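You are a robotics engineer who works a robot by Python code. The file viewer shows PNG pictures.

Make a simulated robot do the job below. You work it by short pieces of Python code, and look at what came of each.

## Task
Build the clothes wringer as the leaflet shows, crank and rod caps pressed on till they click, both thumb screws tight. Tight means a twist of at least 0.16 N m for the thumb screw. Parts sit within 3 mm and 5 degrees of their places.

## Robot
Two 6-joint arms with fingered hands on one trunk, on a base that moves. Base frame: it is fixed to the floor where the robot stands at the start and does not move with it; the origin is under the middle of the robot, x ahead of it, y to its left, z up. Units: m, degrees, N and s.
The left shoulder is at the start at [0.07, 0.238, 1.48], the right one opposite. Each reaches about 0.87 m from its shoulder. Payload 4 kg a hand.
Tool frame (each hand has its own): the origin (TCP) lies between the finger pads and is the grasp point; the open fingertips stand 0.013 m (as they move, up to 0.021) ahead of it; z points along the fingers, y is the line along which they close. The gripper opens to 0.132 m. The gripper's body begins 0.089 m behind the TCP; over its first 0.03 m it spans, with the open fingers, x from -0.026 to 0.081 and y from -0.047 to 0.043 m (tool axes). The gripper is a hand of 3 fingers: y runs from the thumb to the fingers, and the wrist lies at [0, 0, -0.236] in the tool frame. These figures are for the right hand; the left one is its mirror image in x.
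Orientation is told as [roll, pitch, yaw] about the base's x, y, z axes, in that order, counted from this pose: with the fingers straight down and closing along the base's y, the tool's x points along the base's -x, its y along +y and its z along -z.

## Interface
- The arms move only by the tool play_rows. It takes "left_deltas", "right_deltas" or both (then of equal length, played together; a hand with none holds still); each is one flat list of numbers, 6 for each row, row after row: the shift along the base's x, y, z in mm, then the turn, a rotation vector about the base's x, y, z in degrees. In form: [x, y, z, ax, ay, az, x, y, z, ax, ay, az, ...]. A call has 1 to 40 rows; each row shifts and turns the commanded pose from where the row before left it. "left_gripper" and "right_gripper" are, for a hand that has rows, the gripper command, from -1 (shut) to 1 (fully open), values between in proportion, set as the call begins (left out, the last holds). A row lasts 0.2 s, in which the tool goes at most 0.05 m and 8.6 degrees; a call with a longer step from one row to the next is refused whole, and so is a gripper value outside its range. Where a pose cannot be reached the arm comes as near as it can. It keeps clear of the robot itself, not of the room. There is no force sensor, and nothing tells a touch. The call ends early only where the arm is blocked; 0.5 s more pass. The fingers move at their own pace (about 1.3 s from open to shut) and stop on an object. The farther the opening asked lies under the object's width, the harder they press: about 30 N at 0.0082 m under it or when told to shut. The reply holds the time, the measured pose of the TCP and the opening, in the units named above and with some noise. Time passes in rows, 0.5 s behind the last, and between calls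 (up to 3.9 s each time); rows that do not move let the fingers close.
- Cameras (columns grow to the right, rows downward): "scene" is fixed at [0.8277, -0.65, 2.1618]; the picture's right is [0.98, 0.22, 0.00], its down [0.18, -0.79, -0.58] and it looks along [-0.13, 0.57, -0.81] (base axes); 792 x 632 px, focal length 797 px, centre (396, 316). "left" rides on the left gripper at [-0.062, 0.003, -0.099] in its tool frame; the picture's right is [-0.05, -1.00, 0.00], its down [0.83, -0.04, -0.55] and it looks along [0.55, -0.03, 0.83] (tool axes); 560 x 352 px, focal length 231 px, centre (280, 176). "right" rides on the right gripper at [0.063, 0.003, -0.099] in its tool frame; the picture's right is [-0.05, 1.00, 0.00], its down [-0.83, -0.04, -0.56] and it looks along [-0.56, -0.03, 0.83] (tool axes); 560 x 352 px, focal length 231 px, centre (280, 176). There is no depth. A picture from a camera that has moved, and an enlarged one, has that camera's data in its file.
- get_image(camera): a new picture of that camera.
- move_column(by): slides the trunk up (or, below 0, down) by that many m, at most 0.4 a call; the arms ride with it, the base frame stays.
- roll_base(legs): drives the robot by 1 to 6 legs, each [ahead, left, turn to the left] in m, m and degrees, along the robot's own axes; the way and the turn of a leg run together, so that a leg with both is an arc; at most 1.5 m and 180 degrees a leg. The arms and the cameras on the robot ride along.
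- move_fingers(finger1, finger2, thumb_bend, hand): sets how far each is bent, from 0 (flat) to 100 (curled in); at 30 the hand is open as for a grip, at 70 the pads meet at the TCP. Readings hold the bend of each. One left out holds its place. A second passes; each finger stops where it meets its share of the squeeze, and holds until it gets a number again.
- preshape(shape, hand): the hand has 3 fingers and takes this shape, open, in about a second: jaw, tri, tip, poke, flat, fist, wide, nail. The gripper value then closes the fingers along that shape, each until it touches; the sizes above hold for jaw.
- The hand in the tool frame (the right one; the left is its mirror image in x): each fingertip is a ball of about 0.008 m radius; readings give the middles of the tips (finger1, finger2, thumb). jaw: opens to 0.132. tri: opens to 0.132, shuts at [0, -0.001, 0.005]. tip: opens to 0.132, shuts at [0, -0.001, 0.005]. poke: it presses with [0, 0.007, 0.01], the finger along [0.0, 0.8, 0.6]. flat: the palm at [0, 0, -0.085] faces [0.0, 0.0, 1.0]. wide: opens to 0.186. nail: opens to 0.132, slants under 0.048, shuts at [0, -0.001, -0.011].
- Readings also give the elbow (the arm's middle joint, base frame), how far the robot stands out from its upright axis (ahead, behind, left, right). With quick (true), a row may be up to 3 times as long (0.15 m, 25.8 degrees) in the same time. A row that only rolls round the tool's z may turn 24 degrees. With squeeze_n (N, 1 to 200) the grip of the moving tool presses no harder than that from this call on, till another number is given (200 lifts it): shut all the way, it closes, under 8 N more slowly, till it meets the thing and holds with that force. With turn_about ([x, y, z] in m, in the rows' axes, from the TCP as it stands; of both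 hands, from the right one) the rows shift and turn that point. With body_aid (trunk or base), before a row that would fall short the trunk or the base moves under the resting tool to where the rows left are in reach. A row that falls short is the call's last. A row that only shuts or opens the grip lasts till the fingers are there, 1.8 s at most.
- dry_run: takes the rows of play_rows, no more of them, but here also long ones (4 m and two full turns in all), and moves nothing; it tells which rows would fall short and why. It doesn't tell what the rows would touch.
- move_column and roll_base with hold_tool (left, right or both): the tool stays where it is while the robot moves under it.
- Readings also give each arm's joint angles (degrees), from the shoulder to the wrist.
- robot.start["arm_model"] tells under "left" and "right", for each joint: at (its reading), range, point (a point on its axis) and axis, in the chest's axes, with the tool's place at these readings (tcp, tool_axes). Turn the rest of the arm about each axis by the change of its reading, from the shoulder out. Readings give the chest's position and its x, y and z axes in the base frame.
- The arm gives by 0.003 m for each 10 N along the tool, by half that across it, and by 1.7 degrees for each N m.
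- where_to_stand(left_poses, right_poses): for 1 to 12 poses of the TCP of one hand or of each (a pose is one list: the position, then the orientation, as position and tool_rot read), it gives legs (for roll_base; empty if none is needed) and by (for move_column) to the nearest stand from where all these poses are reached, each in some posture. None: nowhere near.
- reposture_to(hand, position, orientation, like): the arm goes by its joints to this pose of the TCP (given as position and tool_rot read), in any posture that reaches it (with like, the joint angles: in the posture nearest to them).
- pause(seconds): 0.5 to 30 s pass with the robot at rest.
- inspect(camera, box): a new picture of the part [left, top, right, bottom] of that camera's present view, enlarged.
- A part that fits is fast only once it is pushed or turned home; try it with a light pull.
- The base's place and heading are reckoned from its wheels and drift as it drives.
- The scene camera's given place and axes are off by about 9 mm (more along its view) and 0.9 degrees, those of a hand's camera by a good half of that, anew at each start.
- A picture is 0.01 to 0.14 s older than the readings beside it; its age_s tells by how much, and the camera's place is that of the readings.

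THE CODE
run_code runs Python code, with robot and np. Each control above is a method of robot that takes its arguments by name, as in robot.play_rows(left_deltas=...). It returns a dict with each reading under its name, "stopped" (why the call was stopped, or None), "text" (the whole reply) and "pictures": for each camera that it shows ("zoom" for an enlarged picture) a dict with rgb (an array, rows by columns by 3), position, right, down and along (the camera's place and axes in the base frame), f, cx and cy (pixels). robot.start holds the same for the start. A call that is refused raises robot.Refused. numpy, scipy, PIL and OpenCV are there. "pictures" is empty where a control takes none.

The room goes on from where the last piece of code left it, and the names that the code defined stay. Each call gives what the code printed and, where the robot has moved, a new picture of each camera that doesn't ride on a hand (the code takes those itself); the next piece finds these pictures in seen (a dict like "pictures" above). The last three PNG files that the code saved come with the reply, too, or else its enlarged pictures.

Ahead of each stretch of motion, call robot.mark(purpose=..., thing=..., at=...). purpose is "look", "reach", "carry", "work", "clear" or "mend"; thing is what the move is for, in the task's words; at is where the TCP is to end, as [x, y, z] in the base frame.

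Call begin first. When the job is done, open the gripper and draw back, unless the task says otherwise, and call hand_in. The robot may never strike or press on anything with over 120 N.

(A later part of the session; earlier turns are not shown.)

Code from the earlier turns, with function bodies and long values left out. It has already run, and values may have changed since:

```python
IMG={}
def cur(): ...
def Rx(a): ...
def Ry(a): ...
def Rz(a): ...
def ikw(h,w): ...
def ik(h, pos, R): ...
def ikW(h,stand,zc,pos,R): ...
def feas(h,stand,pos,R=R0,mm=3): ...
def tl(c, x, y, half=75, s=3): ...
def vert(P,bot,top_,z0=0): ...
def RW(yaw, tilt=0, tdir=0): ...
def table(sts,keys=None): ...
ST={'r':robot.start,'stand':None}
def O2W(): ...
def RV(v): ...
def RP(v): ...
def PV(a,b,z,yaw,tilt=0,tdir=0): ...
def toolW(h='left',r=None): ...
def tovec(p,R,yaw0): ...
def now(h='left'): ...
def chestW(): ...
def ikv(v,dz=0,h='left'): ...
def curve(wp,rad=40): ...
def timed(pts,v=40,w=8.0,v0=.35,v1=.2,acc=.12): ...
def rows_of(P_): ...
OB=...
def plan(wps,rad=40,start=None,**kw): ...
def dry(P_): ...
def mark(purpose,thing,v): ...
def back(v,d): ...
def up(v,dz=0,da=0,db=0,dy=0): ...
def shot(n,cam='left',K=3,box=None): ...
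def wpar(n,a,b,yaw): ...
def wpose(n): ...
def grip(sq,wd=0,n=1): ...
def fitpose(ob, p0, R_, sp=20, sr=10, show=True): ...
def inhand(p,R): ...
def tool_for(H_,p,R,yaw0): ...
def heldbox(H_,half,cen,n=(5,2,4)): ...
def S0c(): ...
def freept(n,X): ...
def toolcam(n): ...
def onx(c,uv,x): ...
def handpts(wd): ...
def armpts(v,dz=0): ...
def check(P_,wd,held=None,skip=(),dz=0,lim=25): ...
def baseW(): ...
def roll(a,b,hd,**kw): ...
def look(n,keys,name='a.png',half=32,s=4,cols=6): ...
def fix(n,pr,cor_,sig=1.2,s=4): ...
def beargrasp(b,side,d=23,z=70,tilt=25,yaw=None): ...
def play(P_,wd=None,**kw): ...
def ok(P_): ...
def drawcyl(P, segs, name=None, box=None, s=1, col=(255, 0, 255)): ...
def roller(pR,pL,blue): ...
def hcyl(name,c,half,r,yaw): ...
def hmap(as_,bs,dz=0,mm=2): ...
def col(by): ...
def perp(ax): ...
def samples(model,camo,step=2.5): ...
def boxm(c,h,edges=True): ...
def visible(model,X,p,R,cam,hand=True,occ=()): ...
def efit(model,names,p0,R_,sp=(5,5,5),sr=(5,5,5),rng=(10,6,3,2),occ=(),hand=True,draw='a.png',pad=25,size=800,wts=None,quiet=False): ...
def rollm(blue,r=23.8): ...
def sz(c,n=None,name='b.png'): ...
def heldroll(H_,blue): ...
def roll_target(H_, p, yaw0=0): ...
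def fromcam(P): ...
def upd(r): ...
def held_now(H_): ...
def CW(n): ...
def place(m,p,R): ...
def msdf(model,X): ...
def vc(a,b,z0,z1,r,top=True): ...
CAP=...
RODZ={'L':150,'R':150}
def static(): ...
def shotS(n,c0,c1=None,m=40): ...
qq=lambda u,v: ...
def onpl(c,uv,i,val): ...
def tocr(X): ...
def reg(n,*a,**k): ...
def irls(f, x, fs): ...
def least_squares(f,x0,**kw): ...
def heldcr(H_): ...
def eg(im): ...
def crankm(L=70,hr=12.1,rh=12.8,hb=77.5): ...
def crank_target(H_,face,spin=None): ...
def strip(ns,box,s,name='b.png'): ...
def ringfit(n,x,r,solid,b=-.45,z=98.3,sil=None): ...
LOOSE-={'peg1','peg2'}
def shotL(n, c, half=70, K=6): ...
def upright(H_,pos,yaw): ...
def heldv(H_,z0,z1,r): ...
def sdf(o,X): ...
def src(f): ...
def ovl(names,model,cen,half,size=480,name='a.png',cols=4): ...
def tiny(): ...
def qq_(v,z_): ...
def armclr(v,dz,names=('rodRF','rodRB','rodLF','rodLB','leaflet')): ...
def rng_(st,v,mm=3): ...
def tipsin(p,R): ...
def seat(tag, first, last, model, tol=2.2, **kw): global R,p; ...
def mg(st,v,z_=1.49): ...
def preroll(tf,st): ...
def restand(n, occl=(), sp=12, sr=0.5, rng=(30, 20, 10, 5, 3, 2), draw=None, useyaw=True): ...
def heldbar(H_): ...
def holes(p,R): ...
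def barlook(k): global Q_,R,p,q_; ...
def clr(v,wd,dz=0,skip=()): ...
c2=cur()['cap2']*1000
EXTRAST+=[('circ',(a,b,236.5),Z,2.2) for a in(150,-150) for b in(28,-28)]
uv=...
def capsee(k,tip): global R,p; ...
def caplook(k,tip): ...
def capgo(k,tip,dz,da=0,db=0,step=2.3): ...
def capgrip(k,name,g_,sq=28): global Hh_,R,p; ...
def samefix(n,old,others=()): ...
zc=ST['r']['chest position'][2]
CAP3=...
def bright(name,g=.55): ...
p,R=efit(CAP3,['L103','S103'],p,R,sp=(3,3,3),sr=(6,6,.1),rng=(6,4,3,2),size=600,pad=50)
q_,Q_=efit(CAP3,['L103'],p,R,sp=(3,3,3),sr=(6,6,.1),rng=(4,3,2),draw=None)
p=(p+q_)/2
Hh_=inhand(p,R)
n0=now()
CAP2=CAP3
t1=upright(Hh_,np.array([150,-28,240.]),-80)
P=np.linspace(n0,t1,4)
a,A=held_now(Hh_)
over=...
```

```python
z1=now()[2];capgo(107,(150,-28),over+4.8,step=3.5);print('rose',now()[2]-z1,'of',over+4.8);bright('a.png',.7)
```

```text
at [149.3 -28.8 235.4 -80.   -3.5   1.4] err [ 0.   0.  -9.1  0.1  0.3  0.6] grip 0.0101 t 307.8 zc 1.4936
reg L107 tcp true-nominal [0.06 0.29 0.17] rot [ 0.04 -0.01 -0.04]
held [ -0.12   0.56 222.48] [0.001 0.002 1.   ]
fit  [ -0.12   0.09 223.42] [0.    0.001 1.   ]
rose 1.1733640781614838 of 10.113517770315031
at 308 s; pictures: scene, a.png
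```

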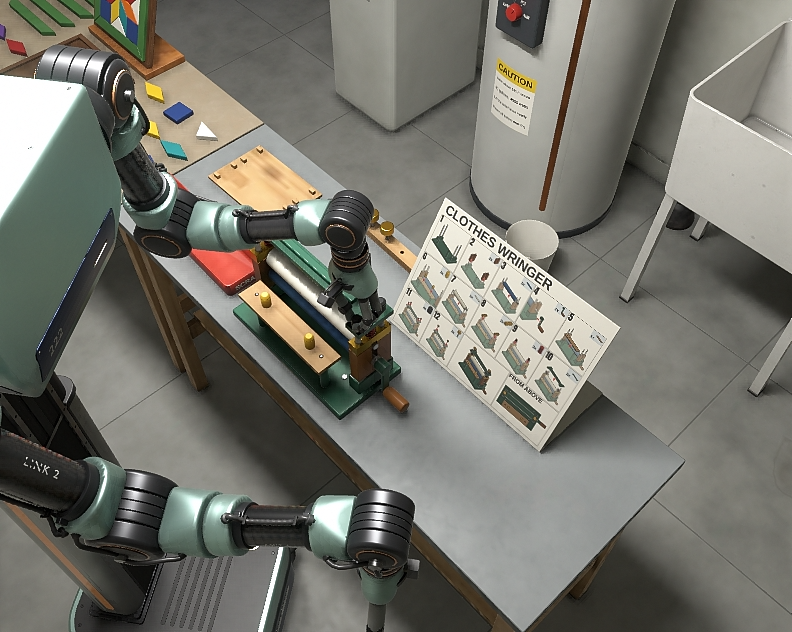

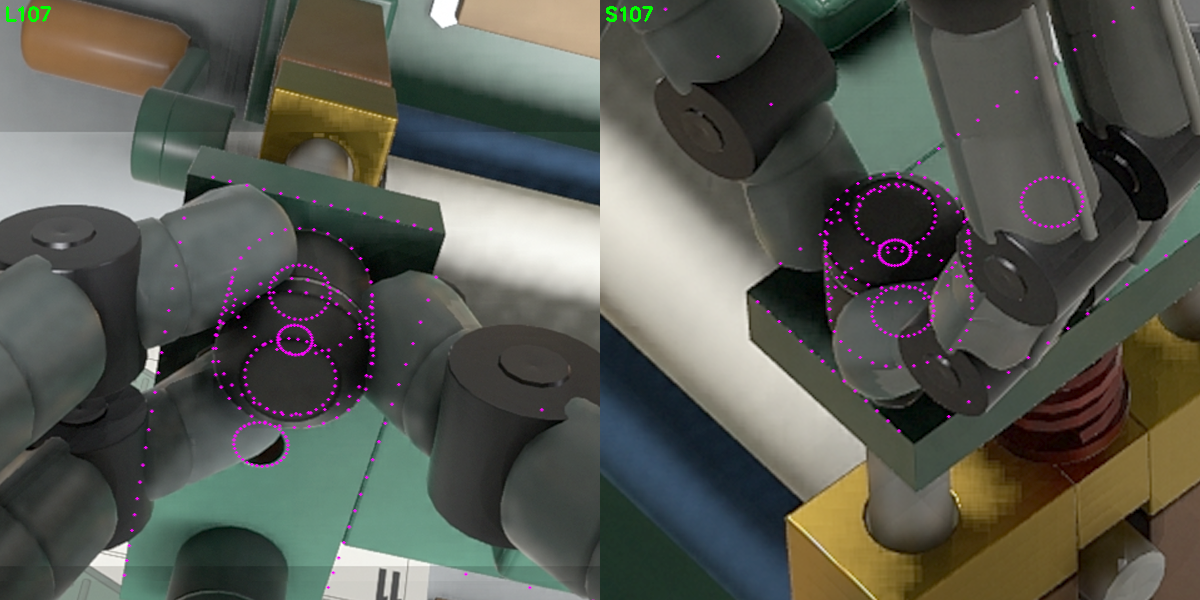

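```python
OB['capRF']=('c',150,-28,10,222,245);EXTRAST[:]=[e for e in EXTRAST if not(e[0]=='circ' and abs(e[1][0]-150)<2 and abs(e[1][1]+28)<2)]
EXTRAST+=place(CAP3,np.array([150,28,223.]),np.eye(3))+place(CAP3,np.array([150,-28,223.]),np.eye(3));RODZ['R']=240
print(cur()['sc1'],cur()['sc2'],cur()['cap1'])
PS={'cap1':PV(-208,194,16,0),'sc1':PV(-150,271,62,0),'sc2':PV(-98,269,62,0),'LF':PV(-150,-28,262,10,4,-80),'LB':PV(-150,28,262,10,4,-80),'SL295':PV(-150,0,295,0),'SL245':PV(-150,0,245,0),'SR295':PV(150,0,295,0),'SR245':PV(150,0,245,0)}
print(' '*20,' '.join('%9s'%k for k in PS))
for a0 in (-.2,-.23,-.26):
    for hd in (32,35,38):
        print('%6.2f %6.3f %4d  '%(a0,-.495,hd),' '.join(rng_((a0,-.495,hd),v) for v in PS.values()),[round(mg((a0,-.495,hd),PS[k])) for k in('LF','SL295','SR295')])
tiny()
```

```text
[-0.1486  0.2706] [-0.0966  0.2683] [-0.207   0.1943]
                          cap1       sc1       sc2        LF        LB     SL295     SL245     SR295     SR245
 -0.20 -0.495   32   1.24-1.46 1.15-1.39 1.15-1.37 1.45-1.49 1.47-1.49     .     1.45-1.49 1.48-1.49 1.43-1.49 [14, -99, 4]
 -0.20 -0.495   35   1.18-1.45 1.15-1.38 1.15-1.36 1.40-1.49 1.42-1.49 1.45-1.49 1.40-1.49 1.47-1.49 1.42-1.49 [16, 18, 6]
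 -0.20 -0.495   38   1.15-1.45 1.15-1.37 1.15-1.34 1.31-1.49 1.25-1.49 1.26-1.49 1.21-1.49 1.46-1.49 1.41-1.49 [11, 13, 8]
 -0.23 -0.495   32   1.19-1.46 1.15-1.38 1.15-1.35 1.38-1.49 1.41-1.49 1.45-1.49 1.40-1.49 1.46-1.49 1.41-1.49 [16, 19, 7]
 -0.23 -0.495   35   1.15-1.45 1.15-1.36 1.15-1.33 1.42-1.49 1.27-1.49 1.28-1.49 1.23-1.49 1.45-1.49 1.40-1.49 [10, 12, 9]
 -0.23 -0.495   38   1.15-1.44 1.15-1.35 1.15-1.31 1.47-1.49 1.43-1.49 1.48-1.49 1.43-1.49 1.43-1.49 1.38-1.49 [6, 4, 11]
 -0.26 -0.495   32   1.15-1.45 1.15-1.36 1.15-1.33 1.44-1.49 1.29-1.49 1.30-1.49 1.25-1.49 1.43-1.49 1.38-1.49 [9, 11, 11]
 -0.26 -0.495   35   1.15-1.44 1.15-1.35 1.15-1.30 1.48-1.49 1.44-1.49 1.48-1.49 1.43-1.49 1.42-1.49 1.37-1.49 [5, 4, 14]
 -0.26 -0.495   38   1.15-1.43 1.15-1.33 1.15-1.28 1.49-1.49 1.47-1.49     .     1.46-1.49 1.40-1.49 1.35-1.49 [3, -1, 12]
at 308 s; pictures: a.png
```

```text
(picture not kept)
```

```python
zc=ST['r']['chest position'][2]
gC=PV(c2[0],c2[1],17,30);gC[4:]=0,1;gC[:2]-=RP(gC)[:2,1]*1.5;print(qq_(gC,zc),clr(gC,34,0,('cap2',)))
n0=up(now(),3.8);preC=up(gC,36,db=3)
P=np.vstack([n0,plan([up(n0,30),PV(95,30,276,-55,5,200),PV(42,112,235,-12,2,160),PV(30,125,150,22),up(preC,35,db=8),preC],start=n0,rad=30,v0=.3)]);print(P.round(0));check(P[1:],34)
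if ok(P):
    mark('clear','second rod cap',P[4]);play(P[:4],wd=34)
    mark('reach','third rod cap',gC);play(P[3:])
    shotS('S108',(150,-28,232),m=25);q_,Q_=efit(CAP2,['S108'],[150,-28,223],np.eye(3),sp=(.1,.1,3),sr=(1,1,.1),rng=(6,3,2),draw='b.png',size=400,pad=150);print(q_)
    shot('L109');shotS('S109',(30,104,10),m=25)
    reg('L109',[],rng=(16,8,4,2),sp=2)
    p,R=efit(CAP2,['L109'],[c2[0],c2[1],0],np.eye(3),sp=(3,3,.3),sr=(.2,.2,.1),rng=(12,8,5,3,2),size=400,pad=50);print(p,now())
```

```text
([8.0, 23.0, 52.0, 27.0, -63.0, 66.0], 23) (13, 'plate', 26)
[[149. -28. 239. -80.  -4.   1.]
 [149. -28. 239. -80.  -4.   1.]
 [148. -27. 255. -79.  -4.   1.]
 [138. -17. 270. -75.  -4.   1.]
 [124.  -1. 273. -68.  -4.  -0.]
 [107.  17. 274. -61.  -4.  -1.]
 [ 94.  34. 272. -53.  -4.  -1.]
 [ 83.  49. 267. -45.  -4.  -1.]
 [ 73.  63. 259. -38.  -4.  -1.]
 [ 64.  78. 252. -30.  -3.  -0.]
 [ 55.  92. 245. -22.  -3.   0.]
 [ 46. 105. 236. -15.  -2.   0.]
 [ 41. 113. 222.  -7.  -2.   1.]
 [ 37. 117. 203.   1.  -1.   0.]
 [ 35. 120. 184.   8.  -1.   0.]
 [ 32. 122. 164.  16.  -0.   0.]
 [ 31. 122. 135.  24.  -0.   0.]
 [ 31. 116. 105.  28.   0.   1.]
 [ 31. 112.  81.  29.   0.   1.]
 [ 32. 108.  64.  30.   0.   1.]
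 [ 32. 105.  53.  30.   0.   1.]]
rows 19 clear {'rodRF': (10, 0.0, 24), 'spR': (24, 0.0, 0), 'barW': (10, 0.0, 24), 'barRib': (20, 0.0, 24), 'barR': (4, 0.0, 24), 'capRF': (6, 0.0, 24), 'capRB': (16, 2.7, 0), 'rodRB': (24, 3.0, 0), 'cap2': (21, 19.0, 24)} | joint margin 4.1 at 2 [  -1.   17.  117.   21. -111.  -14.] q7 [-22, 44, 70]
at [139.9 -16.8 268.6 -75.2  -3.6   0.9] err [ 1.6 -0.2 -1.1 -0.3  0.1  0.1] grip 0.0354 t 310.0 zc 1.4924
at [ 34.2 106.5  51.5  29.6  -0.    1.2] err [ 2.6  1.2 -1.5 -0.4 -0.   0.2] grip 0.0354 t 314.4 zc 1.4939
fit [150.02 -27.95 223.54] rot [ 0.14 -0.54  0.  ] sd [0.27 0.22 0.54 0.5  0.56 0.33] med px [(119, 0.23)]
[150.0243 -27.9466 223.5401]
reg L109 tcp true-nominal [-1.23 -0.44 -0.13] rot [ 0.    0.02 -0.03]
fit [ 30.52 103.49  -0.79] rot [-0.04 -0.18  0.  ] sd [0.19 0.13 0.44 0.33 0.36 0.33] med px [(115, 0.31)]
[ 30.5168 103.4944  -0.7881] [ 32.9516 106.1053  51.324   29.565   -0.0189   1.2163]
at 314 s; pictures: scene, b.png, a.png
```

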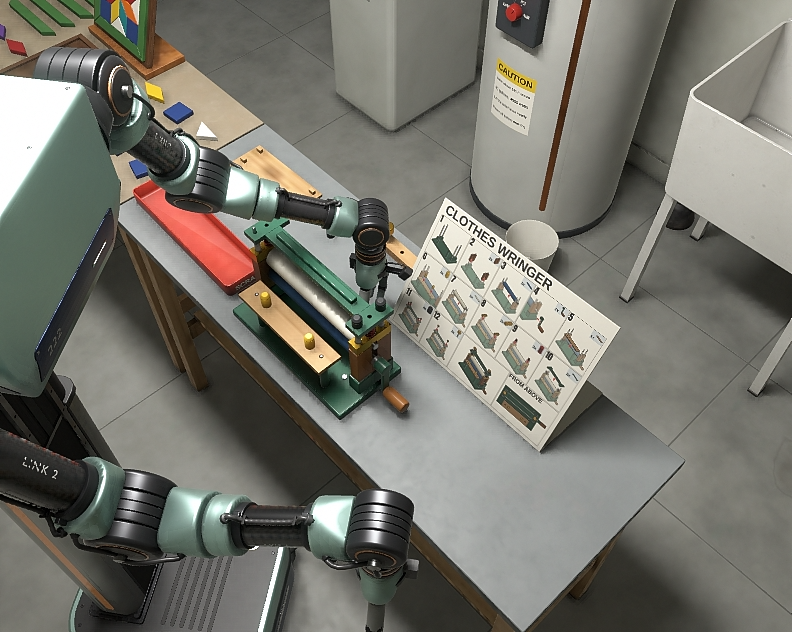

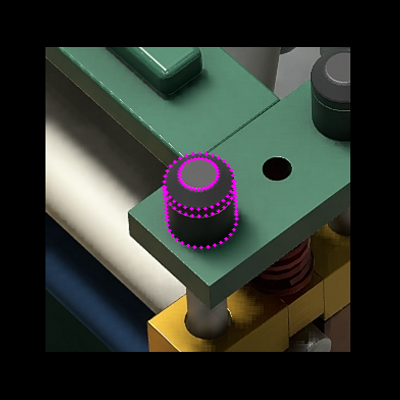

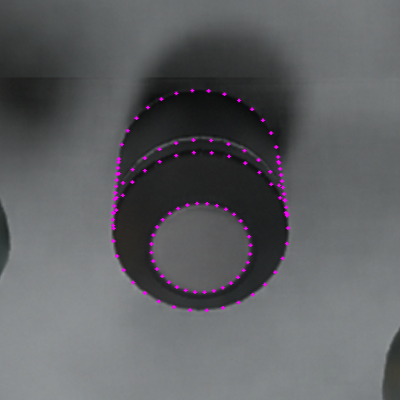

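```python
def capgrip(k,name,g_,sq=28,scene=True):
    global p,R,Hh_
    pc_=p.copy();g_=g_.copy();g_[:2]=p[:2]-RP(g_)[:2,2]*5-RP(g_)[:2,1]*1.5
    P=plan([up(g_,17),g_],v=11,v0=.5,v1=.25,rad=5)
    if not ok(P): return False
    play(P)
    shot('L%da'%k);reg('L%da'%k,[],rng=(16,8,4,2),sp=2)
    p,R=efit(CAP2,['L%da'%k],pc_,np.eye(3),sp=(3,3,.3),sr=(.2,.2,.1),rng=(8,5,3,2),draw=None);T_=tipsin(p,R);h=inhand(p+[0,0,10],R)[0];print('open',h.round(1),T_.tolist())
    if abs(h[0])>2.5 or T_[:,2].mean()>14.5: tiny();return False
    grip(sq);LOOSE.discard(name);OB.pop(name,None)
    shot('L%d'%k);ims=['L%d'%k]
    if scene: shotS('S%d'%k,p+[0,0,10],m=25);ims.append('S%d'%k)
    samefix('L%d'%k,'L%da'%k)
    n_=now();ax=RP(n_)@np.array([0,.05,-1]);ax/=np.linalg.norm(ax);R0_=RV(np.degrees(np.cross([0,0,1],ax)))
    p,R=efit(CAP2,ims,p+[0,0,.7],R0_,sp=(3,3,1.5),sr=(4,4,.1),rng=(12,8,5,3,2),size=450,pad=60);bright('a.png');Hh_=inhand(p,R);print(Hh_[0],R[:,2],Hh_[1][:,2],tipsin(p,R).tolist());return True
p[2]=0;gC[2]=17.5;capgrip(110,'cap2',gC,scene=False)
```

```text
at [ 30.8 101.6  19.1  30.1   0.    0.7] err [-0.5 -0.7  1.6  0.1  0.  -0.3] grip 0.0354 t 316.0 zc 1.4939
reg L110a tcp true-nominal [-0.72  0.64 -0.74] rot [ 0.    0.01 -0.02]
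fit [ 30.54 103.51  -0.76] rot [ 0.04 -0.29  0.  ] sd [0.15 0.11 0.28 0.28 0.31 0.33] med px [(112, 0.32)]
open [-1.1  1.   9.1] [[-2.2, 26.2, 14.2], [-23.4, 13.0, 13.5], [12.1, -23.3, 15.8]]
grip 0.0144 [66.0, 68.0, 64.0] [[-0.0121, 0.0154, 0.0051], [0.0128, 0.0105, 0.0046], [0.0005, -0.0183, 0.0038]] t 317.5 [ 30.7 101.6  19.1  30.1   0.    0.7]
fit [ 30.77 102.26  -0.06] rot [ 3.33  1.4  -0.  ] sd [0.2  0.2  0.38 0.5  0.42 0.33] med px [(84, 0.57)]
[-0.7747 -0.177  18.4512] [ 0.0004 -0.0024  1.    ] [ 0.008  -0.0127 -0.9999] [[2.0, 19.4, 13.1], [-17.1, 2.6, 13.8], [8.0, -16.1, 14.9]]
at 317 s; pictures: scene, a.png
```

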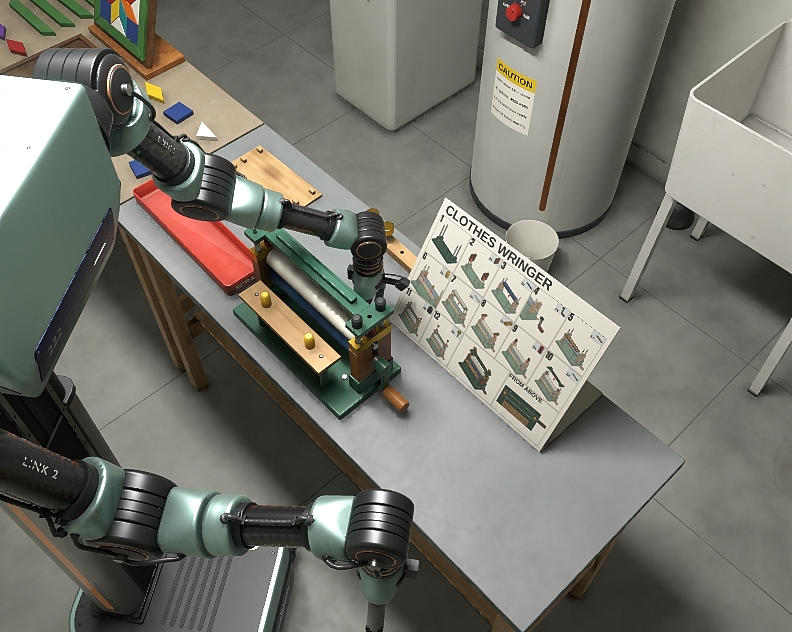

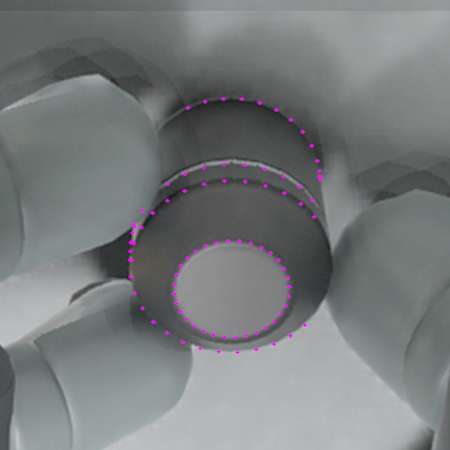

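```python
STA=(-.225,-.495,34.);held=heldv(Hh_,0,22,10)
tf=upright(Hh_,np.array([-150,-28,250.]),12);pre=preroll(tf,STA);print(tf,pre,qq_(pre,zc))
n0=now();P=plan([up(n0,70,db=10),PV(30,118,190,24),PV(30,70,272,19),pre],rad=45,v0=.2);print(P.round(0));check(P,14,held,skip=('table',))
mark('carry','third rod cap',up(tf,-27))
if ok(P):
    play(P)
    shot('L111');reg('L111',place(CAP,*held_now(Hh_)),rng=(16,8,4,2),sp=2)
    p,R=efit(CAP2,['L111'],*held_now(Hh_),sp=(2,2,2),sr=(4,4,.1),rng=(12,8,5,3,2),size=400,pad=60,draw='b.png');bright('b.png');H2=inhand(p,R);print(H2[0],H2[1][:,2],p)
    if p[2]>245:
        Hh_=H2;roll(*STA)
        shot('L112');shotS('S112',(-150,-28,235),m=28)
        restand('L112',place(CAP,*held_now(Hh_)),sp=8,sr=.4,rng=(40,25,15,8,4,2));capsee(112,(-150,-28));bright('a.png',.7)
```

```text
[-150.6988  -27.7282  268.4531   12.        0.2975    0.8066] [ 41.9822 -22.0051 268.4531  15.8767   0.2422   0.8248] ([-17.0, 41.0, 125.0, 40.0, -101.0, 91.0], 14)
[[ 30. 102.  18.  30.   0.   1.]
 [ 30. 104.  31.  30.   0.   1.]
 [ 30. 107.  53.  30.   0.   1.]
 [ 30. 111.  84.  30.   0.   1.]
 [ 30. 114. 122.  28.   0.   0.]
 [ 30. 116. 162.  26.   0.   0.]
 [ 30. 108. 200.  23.   0.   0.]
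 [ 30.  91. 236.  21.   0.   0.]
 [ 32.  64. 262.  19.   0.   0.]
 [ 35.  33. 270.  18.   0.   0.]
 [ 38.   8. 270.  17.   0.   1.]
 [ 41. -11. 269.  16.   0.   1.]
 [ 42. -22. 268.  16.   0.   1.]]
rows 12 clear {'plate': (20, 0.0, 26), 'barRib': (16, 11.0, 49), 'barW': (24, 11.0, 49)} | joint margin 14.3 at 12 [ -17.   41.  125.   40. -101.   91.] q7 [66, 78, 91]
at [ 42.1 -23.4 268.9  16.2   0.3   1. ] err [ 0.1 -1.4  0.4  0.3  0.1  0.1] grip 0.0074 t 320.9 zc 1.4929
reg L111 tcp true-nominal [ 0.47  0.96 -0.03] rot [ 0.    0.01 -0.1 ]
fit [ 41.75 -20.82 247.03] rot [5.07 0.08 0.  ] sd [0.45 0.31 0.96 0.82 0.71 0.33] med px [(28, 0.47)]
[ 0.1236  2.0718 21.7718] [ 0.0312 -0.0979 -0.9947] [ 41.7494 -20.8152 247.0252]
base [-0.0006 -0.4932 37.8767] -> [-0.2224 -0.4934 34.5767] hand [-150.5  -28.1  268.3   12.3    0.2    0.9] t 323.2
reg L112 tcp true-nominal [-3.66 -0.48 -0.09] rot [ 0.17 -0.13 -0.22]
stand [ 0.004  -0.0074  0.01  ] -> [ 0.0004 -0.0062  0.0061] [-0.2279 -0.4936 34.3544] [-154.1  -28.6  268.3   12.     0.2    0.9]
reg L112 tcp true-nominal [0.13 0.12 0.08] rot [ 0.08 -0.06 -0.02]
held [ -4.6    1.21 246.62] [-0.008 -0.088  0.996]
fit  [ -3.77   1.18 248.62] [ 0.015 -0.068  0.998]
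at 323 s; pictures: scene, b.png, a.png
```

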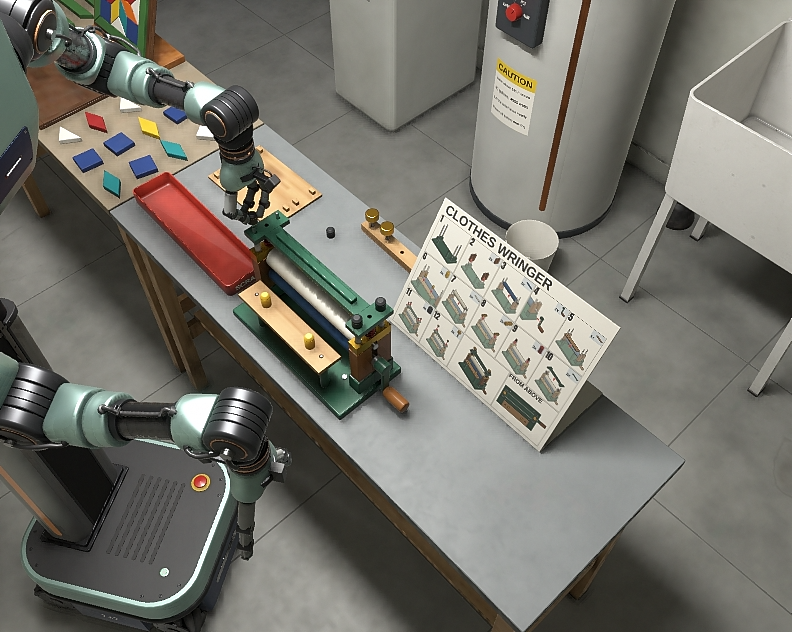

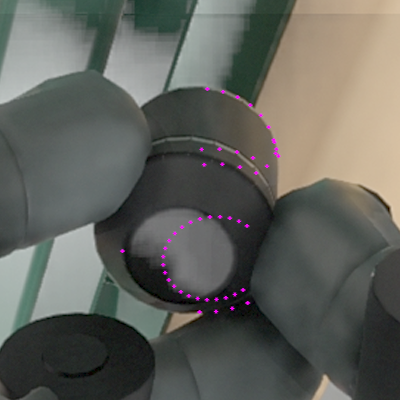

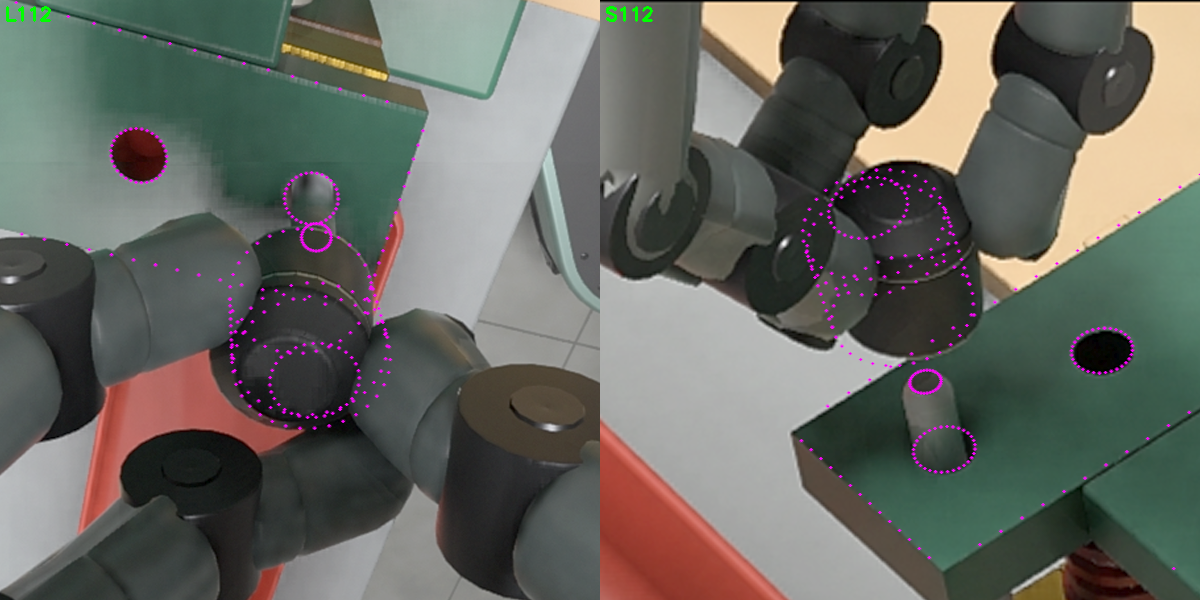

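```python
print(ST['r']['left_fingertips'],ST['r']['left_bend'],IMG['L111']['r']['left_fingertips'])
shot('L113');shotS('S113',(-150,-28,245),m=25);samefix('L113','L112')
best=[]
for d0 in ([0,0,0],[1.5,1.5,1.5]):
  for tl in ([0,0,0],[-4,0,0],[-4,3,0]):
    q_,Q_=efit(CAP2,['L113','S113'],np.array([-153,-26,248.6])+d0,RV(np.array(tl,float)),sp=(3,3,3),sr=(6,6,.1),rng=(12,8,5,3,2),hand=False,draw=None);best.append((q_,Q_));print(Q_[:,2])
p,R=efit(CAP2,['L113','S113'],*best[1],sp=(3,3,3),sr=(6,6,.1),rng=(3,2),hand=False,size=600,pad=50);bright('a.png',.65)
```

```text
[[-0.0121, 0.0154, 0.0051], [0.012, -0.0044, 0.0001], [0.0005, -0.0118, 0.0028]] [66.0, 76.0, 67.0] [[-0.0121, 0.0154, 0.0051], [0.012, -0.0044, 0.0001], [0.0005, -0.0118, 0.0028]]
fit [-153.82  -26.73  248.94] rot [-4.65  2.13  0.  ] sd [0.14 0.11 0.2  0.41 0.4  0.33] med px [(65, 0.53), (79, 0.99)]
[0.0372 0.0811 0.996 ]
fit [-153.84  -26.74  248.89] rot [-0.76  2.22  0.  ] sd [0.14 0.11 0.2  0.42 0.4  0.33] med px [(65, 0.59), (79, 1.0)]
[0.0386 0.083  0.9958]
fit [-153.77  -26.87  248.4 ] rot [-1.84 -1.07 -0.  ] sd [0.15 0.1  0.19 0.42 0.44 0.33] med px [(59, 0.75), (88, 0.91)]
[0.0336 0.1016 0.9943]
fit [-153.8   -26.74  248.94] rot [-4.75  2.17  0.  ] sd [0.14 0.11 0.2  0.42 0.4  0.33] med px [(65, 0.59), (80, 1.01)]
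[0.0378 0.0827 0.9959]
fit [-153.7   -26.87  248.19] rot [-3.19  1.96 -0.  ] sd [0.16 0.11 0.19 0.45 0.48 0.33] med px [(54, 0.94), (92, 0.89)]
[0.034  0.1251 0.9916]
fit [-153.53  -26.87  248.51] rot [-4.46  0.08 -0.  ] sd [0.17 0.11 0.19 0.46 0.52 0.33] med px [(51, 0.88), (82, 0.88)]
[0.0537 0.1469 0.9877]
fit [-153.88  -26.77  248.85] rot [-0.21  0.09  0.  ] sd [0.14 0.11 0.2  0.42 0.41 0.33] med px [(62, 0.56), (78, 0.99)]
at 323 s; pictures: a.png
```

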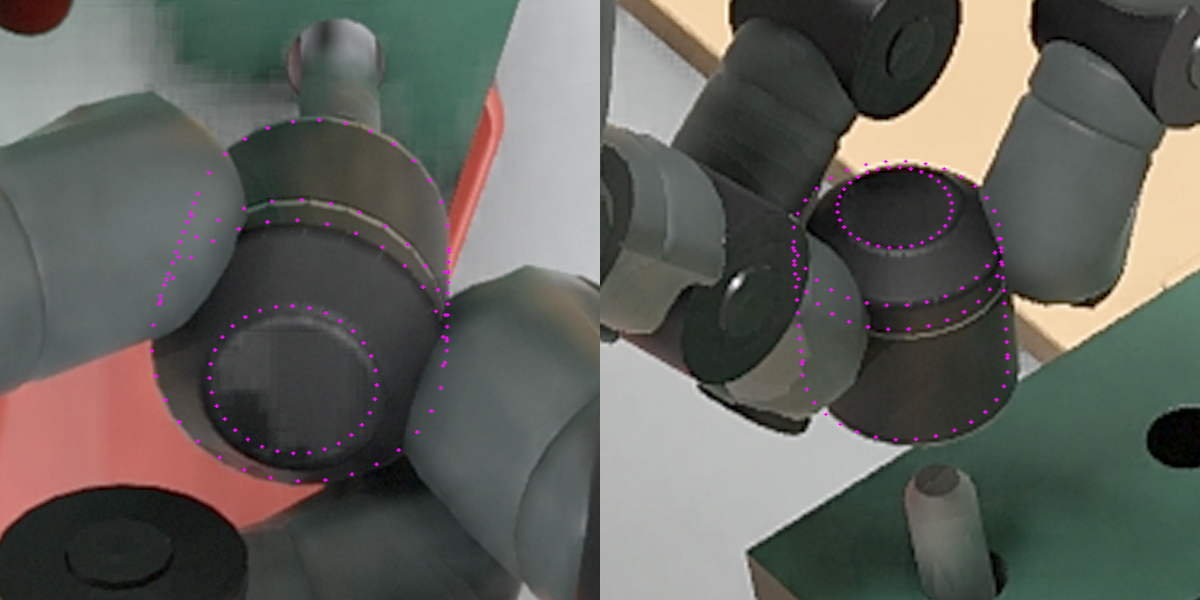

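```python
zc=ST['r']['chest position'][2]
R=RV(np.degrees(np.cross([0,0,1],[.033,.07,1])));Hh_=inhand(p,R);n0=now()
t1=upright(Hh_,np.array([-150,-28,240.]),12);print(t1,qq_(t1,zc))
P=np.linspace(n0,t1,5)
def capsee2(k,tip):
    global p,R
    reg('L%d'%k,place(CAP,*held_now(Hh_)),rng=(22,14,8,4,2),sp=3);a,A=held_now(Hh_);print('held',(a-[tip[0],tip[1],0]).round(2),A[:,2].round(3))
    p,R=efit(CAP2,['L%d'%k,'S%d'%k],a,A,sp=(2,2,2),sr=(4,4,.1),rng=(6,4,3,2),size=500,pad=70,quiet=True);bright('a.png',.65);print('fit ',(p-[tip[0],tip[1],0]).round(2),R[:,2].round(3),ST['r']['left_bend'])
def caplook(k,tip):
    shot('L%d'%k);shotS('S%d'%k,(tip[0],tip[1],235),m=28);capsee2(k,tip)
if ok(P): play(P);caplook(114,(-150,-28))
```

```text
[-150.6269  -30.9451  259.4872   12.       -1.8004   -3.2345] ([-19.0, 37.0, 127.0, 32.0, -99.0, 89.0], 16)
at [-148.6  -30.8  260.3   12.1   -1.4   -2.9] err [2.  0.1 0.8 0.1 0.4 0.4] grip 0.0073 t 324.2 zc 1.4915
reg L114 tcp true-nominal [ 0.99  0.31 -0.85] rot [ 0.05 -0.08  0.  ]
held [  2.91   0.33 239.97] [0.005 0.006 1.   ]
fit  [  4.45   0.79 241.46] [-0.047 -0.048  0.998] [67.0, 76.0, 67.0]
at 324 s; pictures: scene, a.png
```

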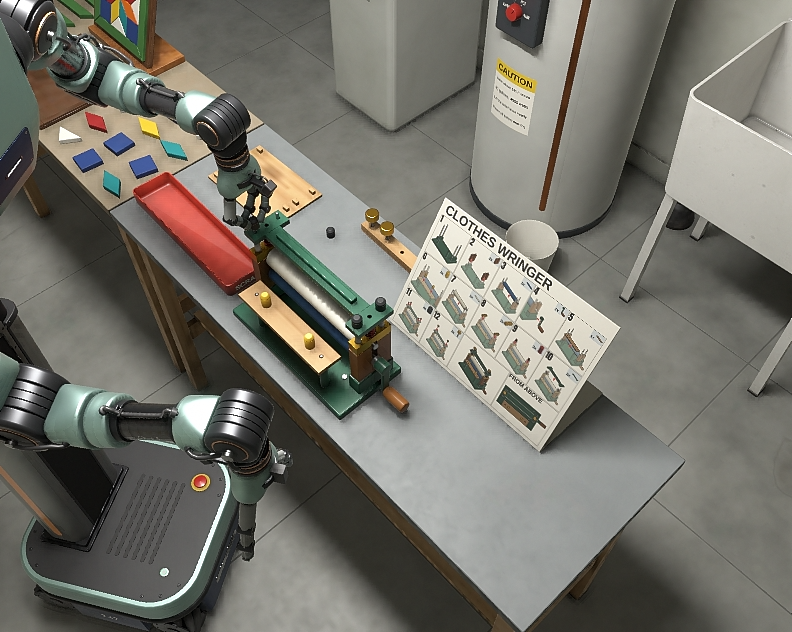

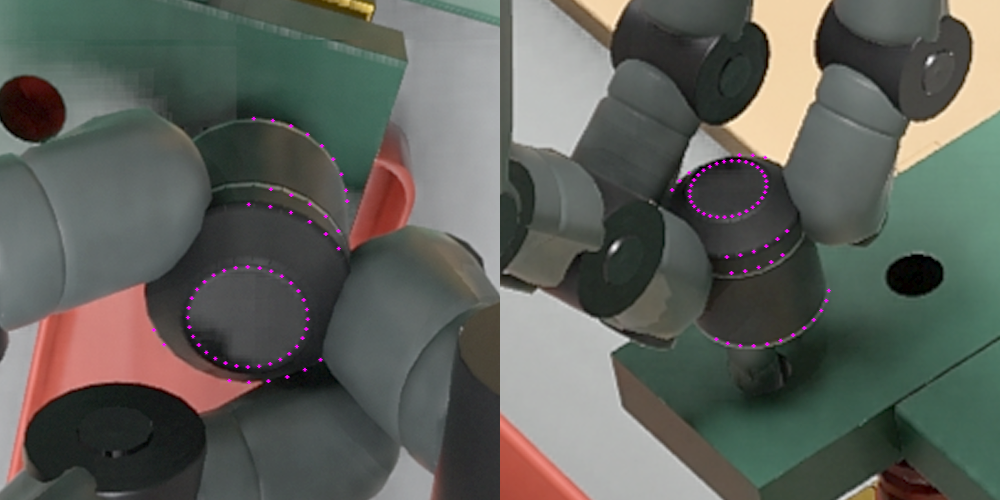

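```python
strip(['L113','L114'],[uv[0]-150,uv[1]-170,uv[0]+150,uv[1]+130],2,'b.png');bright('b.png',.7)
q_,Q_=efit(CAP2,['L114','S114'],p,R,sp=(2,2,2),sr=(4,4,.1),rng=(4,3,2),hand=False,size=600,pad=50);bright('a.png',.65);print(q_-[-150,-28,0],Q_[:,2],inhand(q_,Q_)[0]-Hh_[0])
```

```text
fit [-145.84  -27.5   241.12] rot [-0.73  0.35 -0.  ] sd [0.14 0.13 0.19 0.39 0.37 0.33] med px [(79, 0.48), (86, 0.51)]
[  4.1581   0.5022 241.1247] [-0.0406 -0.0354  0.9985] [-1.2994 -0.0457 -1.115 ]
at 324 s; pictures: b.png, a.png
```

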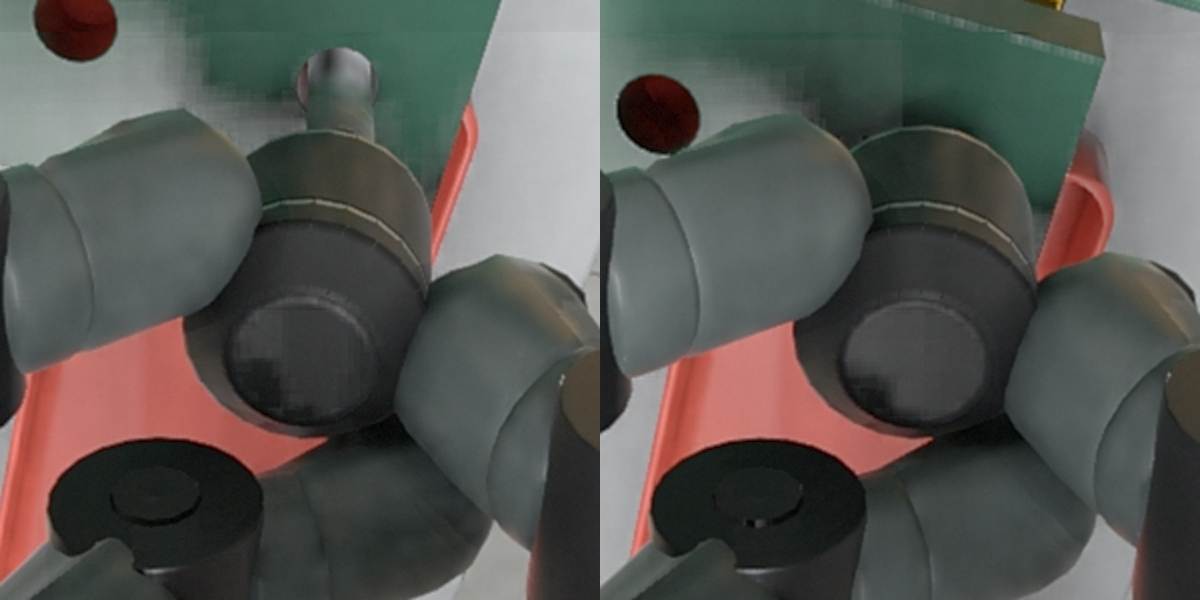

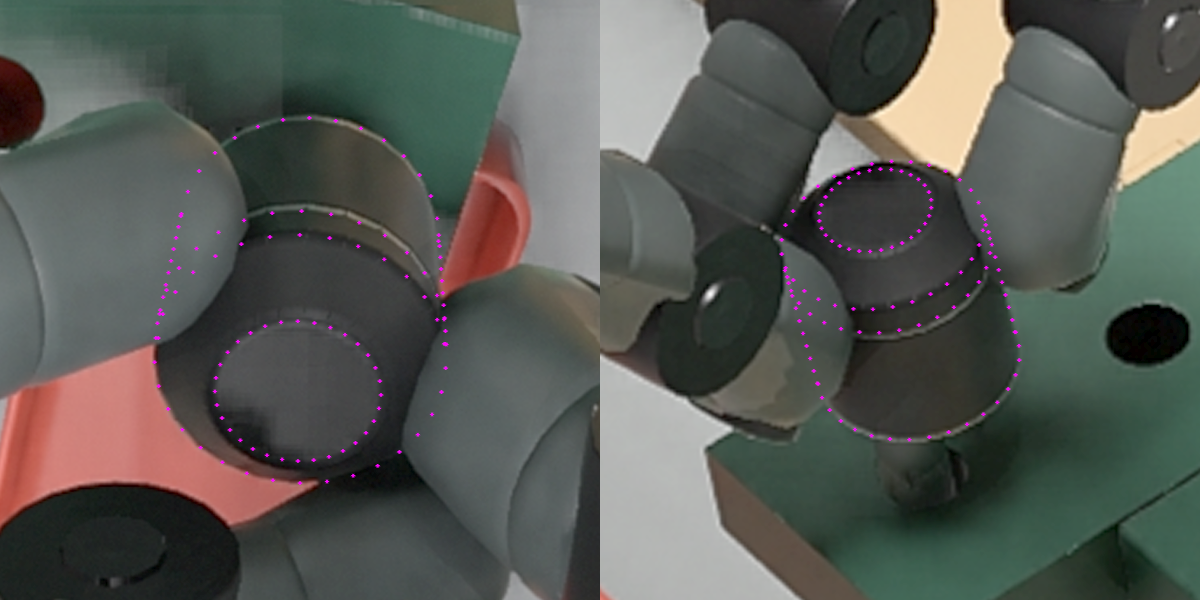

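```python
def capsee2(k,tip):
    global p,R
    reg('L%d'%k,place(CAP,*held_now(Hh_)),rng=(22,14,8,4,2),sp=3);a,A=held_now(Hh_);print('held',(a-[tip[0],tip[1],0]).round(2),A[:,2].round(3))
    p,R=efit(CAP2,['L%d'%k,'S%d'%k],a,A,sp=(2,2,2),sr=(4,4,.1),rng=(8,5,3,2),draw=None,quiet=True)
    p,R=efit(CAP2,['L%d'%k,'S%d'%k],p,R,sp=(2,2,2),sr=(4,4,.1),rng=(4,3,2),hand=False,size=500,pad=70,quiet=True);bright('a.png',.65);print('fit ',(p-[tip[0],tip[1],0]).round(2),R[:,2].round(3),ST['r']['left_bend'])
Hh_=inhand(q_,Q_);n0=now();t1=upright(Hh_,np.array([-150.2,-28,239.3]),12)
P=np.linspace(n0,t1,3);print(t1-n0)
if ok(P):
    play(P);caplook(115,(-150,-28));e=p-[-150,-28,0];Hh_=inhand(p,R)
    if np.hypot(*e[:2])<1.8 and p[2]>237.3:
        capgo(116,(-150,-28),231.5-p[2],-.75*e[0],-.75*e[1]);Hh_=inhand(p,R)
```

```text
[-3.6106  0.1516 -1.6727 -0.0742  2.328   2.0299]
at [-153.1  -31.7  257.4   12.2    0.7   -1. ] err [-1.9 -1.4 -0.4  0.2 -0.1 -0.1] grip 0.0073 t 325.1 zc 1.4915
reg L115 tcp true-nominal [1.11 0.59 0.44] rot [ 0.04 -0.08 -0.06]
held [ -0.9  -0.7 239.3] [-0.003 -0.003  1.   ]
fit  [ -0.7   -0.47 239.39] [-0.008 -0.014  1.   ] [67.0, 76.0, 67.0]
at [-152.2  -31.7  249.7   12.1    0.7   -0.9] err [-0.7 -0.9 -0.2  0.1  0.1  0.1] grip 0.0073 t 326.1 zc 1.4915
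reg L116 tcp true-nominal [ 0.96  1.44 -0.03] rot [ 0.06 -0.06 -0.06]
held [  0.07   0.4  231.26] [-0.007 -0.012  1.   ]
fit  [ -0.13   0.27 230.63] [-0.017 -0.011  1.   ] [67.0, 76.0, 67.0]
at 326 s; pictures: scene, a.png
```

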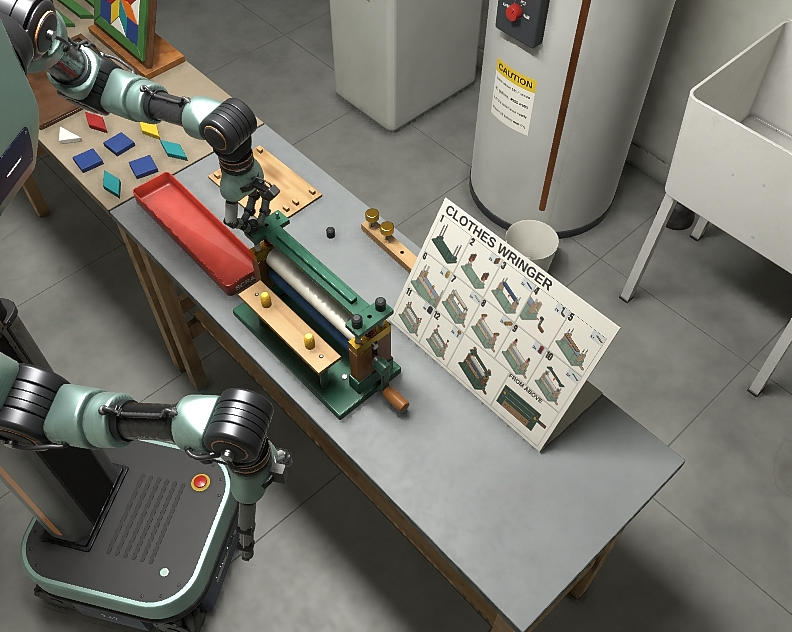

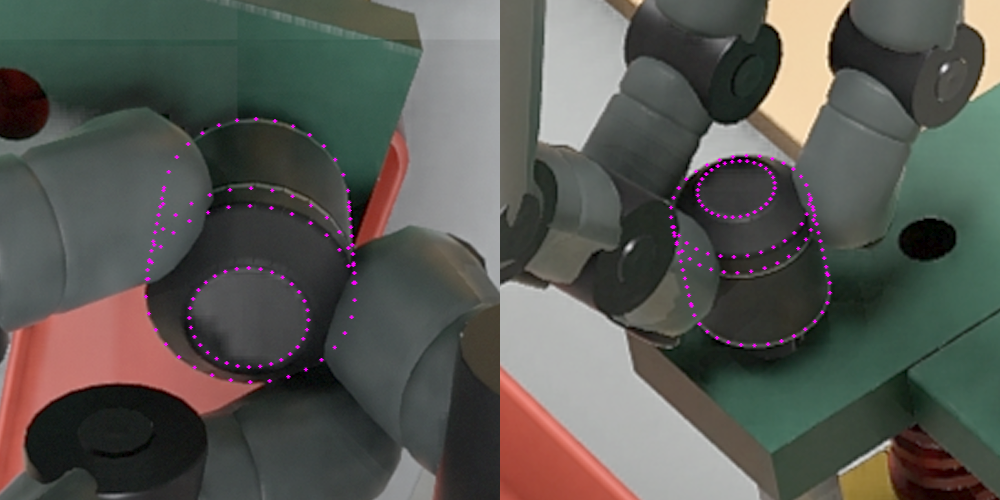

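```python
def press(k,tip,name,extra=7):
    mark('work',name,up(now(),223.3-p[2]));z0=now()[2];d_=p[2]-223.3+extra
    capgo(k,tip,-d_,step=2.8);over=now()[2]-(z0-d_);print('overtravel',over);return over
def pull(k,tip,over):
    z1=now()[2];capgo(k,tip,over+4.8,step=3.5);print('rose',now()[2]-z1,'of',over+4.8);return over+4.8-(now()[2]-z1)
over=press(117,(-150,-28),'third rod cap')
if p[2]<224.2: net=pull(118,(-150,-28),over)
```

```text
at [-152.   -31.6  240.2   11.9    0.6   -1.3] err [-0.8 -1.4  4.8 -0.1 -0.1 -0.3] grip 0.0083 t 327.5 zc 1.4939
reg L117 tcp true-nominal [ 0.55  1.04 -0.15] rot [ 0.01 -0.06 -0.01]
held [ -0.28   0.04 220.99] [-0.019 -0.016  1.   ]
fit  [ -0.64   0.23 222.55] [-0.004 -0.022  1.   ] [67.0, 77.0, 67.0]
overtravel 4.677402060359441
at [-152.2  -31.3  242.7   12.     0.8   -1. ] err [-0.8 -0.8 -6.8  0.1  0.3  0.3] grip 0.0066 t 328.6 zc 1.4924
reg L118 tcp true-nominal [ 0.79  1.42 -0.7 ] rot [ 0.02 -0.05  0.01]
held [ -0.41   0.59 222.95] [-0.015 -0.01   1.   ]
fit  [ -0.67   0.23 222.44] [-0.016 -0.     1.   ] [67.0, 77.0, 67.0]
rose 1.9753011548271218 of 9.477402060359442
at 329 s; pictures: scene, a.png
```

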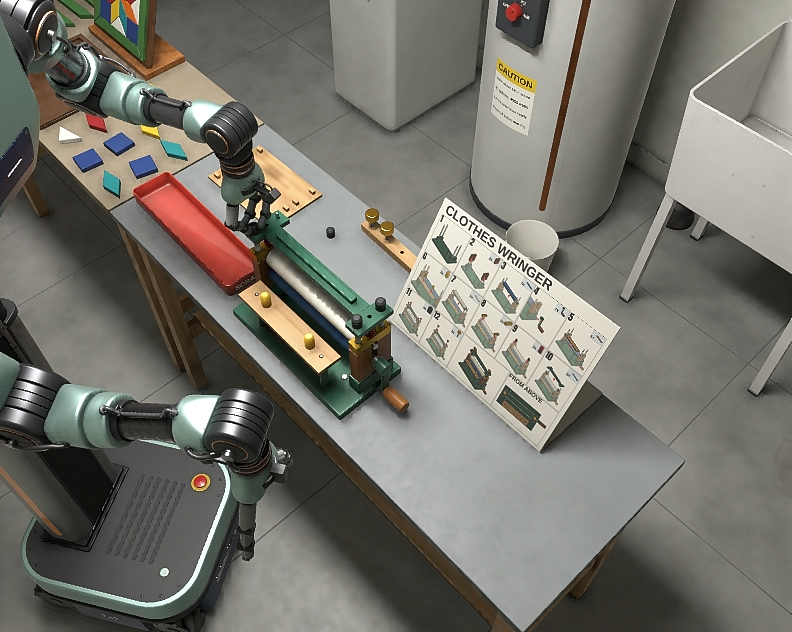

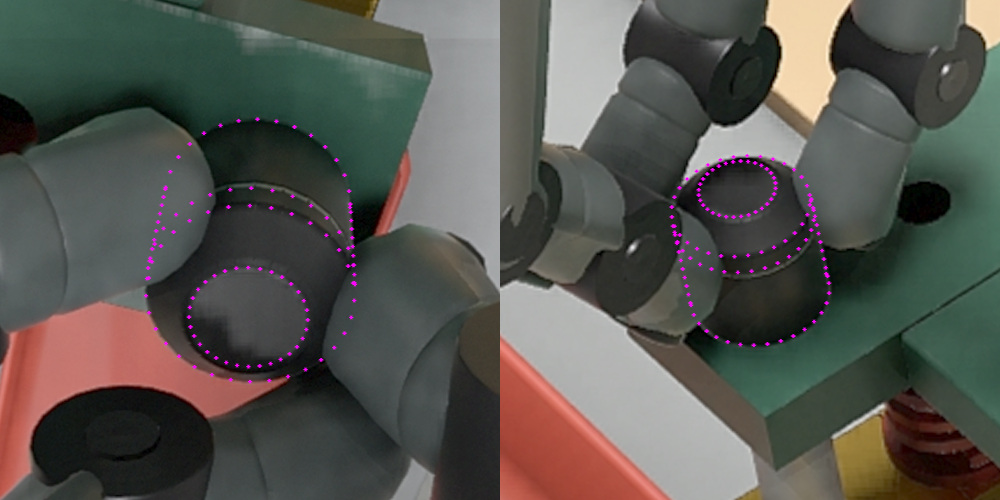

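```python
OB['capLF']=('c',-150,-28,10,222,245);EXTRAST[:]=[e for e in EXTRAST if not(e[0]=='circ' and abs(e[1][0]+150)<2 and abs(e[1][1]+28)<2)]
EXTRAST+=place(CAP3,p,R);zc=ST['r']['chest position'][2];c1=cur()['cap1']*1000
for z_ in (zc,1.47,1.45):
    for yaw,tilt in ((0,0),(0,4),(0,6),(15,5)):
        g_=PV(c1[0],c1[1],15.5,yaw,tilt,yaw-90);q=qq_(g_,z_);print(round(z_,3),yaw,tilt,q,clr(g_,34,z_-zc,('cap1',)) if q else None)
    print('  place',qq_(PV(-150,28,258,10,4,-80),z_))
tiny()
```

```text
1.492 0 0 None None
1.492 0 4 ([25.0, 29.0, 17.0, 32.0, -47.0, 21.0], -12) (30, 'sc1', 19)
1.492 0 6 ([20.0, 29.0, 27.0, 31.0, -49.0, 26.0], -2) (31, 'sc1', 19)
1.492 15 5 ([24.0, 28.0, 20.0, 29.0, -48.0, 39.0], -8) (35, 'rack', 14)
  place ([-13.0, 43.0, 118.0, 38.0, -97.0, 84.0], 18)
1.47 0 0 ([22.0, 31.0, 26.0, 35.0, -57.0, 22.0], -3) (27, 'sc1', 19)
1.47 0 4 ([15.0, 31.0, 37.0, 33.0, -56.0, 29.0], 8) (30, 'sc1', 19)
1.47 0 6 ([13.0, 31.0, 41.0, 32.0, -56.0, 31.0], 12) (31, 'sc1', 19)
1.47 15 5 ([15.0, 31.0, 38.0, 30.0, -57.0, 46.0], 9) (35, 'rack', 14)
  place ([-13.0, 47.0, 121.0, 42.0, -99.0, 88.0], 16)
1.45 0 0 ([16.0, 33.0, 39.0, 36.0, -63.0, 28.0], 10) (27, 'sc1', 19)
1.45 0 4 ([11.0, 33.0, 46.0, 34.0, -61.0, 33.0], 18) (30, 'sc1', 19)
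1.45 0 6 ([9.0, 33.0, 49.0, 33.0, -60.0, 35.0], 21) (31, 'sc1', 19)
1.45 15 5 ([11.0, 32.0, 47.0, 31.0, -61.0, 49.0], 18) (35, 'rack', 14)
  place ([-12.0, 51.0, 123.0, 46.0, -99.0, 91.0], 16)
at 329 s; pictures: a.png
```

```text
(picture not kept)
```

```python
dcol=1.45-zc
gC=PV(c1[0],c1[1],15.5,10,2.5,-80);gC[:2]-=RP(gC)[:2,1]*1.5
n0=up(now(),2.8);preC=up(gC,36);hi=up(preC,-dcol*1000)
P=np.vstack([n0,n0,plan([up(n0,32),PV(-172,50,270,11),PV(-198,140,205,10,2,-80),up(hi,35,db=-8),hi],start=n0,rad=35,v0=.3)]);print(P.round(0));check(P[2:],34)
if ok(P):
    mark('clear','third rod cap',P[5]);play(P[:5],wd=34)
    mark('reach','fourth rod cap',gC);play(P[4:]);col(dcol)
    shotS('S119',(-150,-28,232),m=25);q_,Q_=efit(CAP2,['S119'],[-150,-28,223],np.eye(3),sp=(.1,.1,3),sr=(1,1,.1),rng=(6,3,2),draw='b.png',size=400,pad=100);print(q_)
    shot('L120');shotS('S120',(-207,194,10),m=25)
    reg('L120',[],rng=(16,8,4,2),sp=2)
    p,R=efit(CAP2,['L120','S120'],[c1[0],c1[1],0],np.eye(3),sp=(3,3,.3),sr=(.2,.2,.1),rng=(12,8,5,3,2),size=400,pad=50);print(p,now())
```

```text
[[-151.  -30.  245.   12.    1.   -1.]
 [-151.  -30.  245.   12.    1.   -1.]
 [-151.  -30.  245.   12.    1.   -1.]
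 [-152.  -28.  260.   12.    1.   -1.]
 [-156.  -10.  273.   12.    1.   -1.]
 [-164.   21.  272.   11.    0.   -0.]
 [-174.   56.  263.   11.    0.   -0.]
 [-183.   86.  244.   11.    0.   -1.]
 [-191.  116.  222.   10.    0.   -1.]
 [-198.  142.  197.   10.    0.   -2.]
 [-202.  162.  168.   10.    0.   -2.]
 [-205.  176.  142.   10.    0.   -2.]
 [-206.  185.  120.   10.    0.   -2.]
 [-207.  190.  104.   10.    0.   -2.]
 [-207.  193.   94.   10.    0.   -2.]]
rows 12 clear {'rodLF': (11, 0.0, 12), 'rodLB': (16, 4.0, 24), 'barW': (14, 0.0, 12), 'barL': (10, 0.0, 12), 'capLF': (7, 0.7, 24)} | joint margin 12.8 at 1 [ -17.   37.  125.   35. -102.   89.] q7 [86, 74, 47]
at [-157.6  -10.   272.8   11.5    0.8   -0.8] err [-1.1  0.2 -0.7 -0.3  0.2 -0.1] grip 0.0351 t 330.9 zc 1.4935
at [-207.6  190.7   95.2   10.1    0.4   -2.5] err [-0.8 -2.1  1.3  0.1  0.  -0. ] grip 0.0351 t 333.4 zc 1.4934
col -0.0424 [-208.3  191.    52.1   10.     0.4   -2.6] zc 1.4516 t 334.6
fit [-149.99  -27.96  223.04] rot [-0.13 -0.59 -0.  ] sd [0.3  0.19 0.43 0.51 0.67 0.33] med px [(117, 0.25)]
[-149.9859  -27.9576  223.0382]
reg L120 tcp true-nominal [ 1.95 -0.06  1.85] rot [-0.  0.  0.]
fit [-207.22  194.22   -0.42] rot [-0.   -0.33  0.  ] sd [0.12 0.09 0.18 0.29 0.34 0.33] med px [(110, 0.28), (114, 0.5)]
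[-207.2235  194.2176   -0.4211] [-206.3853  190.9065   53.9945   10.0111    0.3768   -2.568 ]
at 335 s; pictures: scene, b.png, a.png
```

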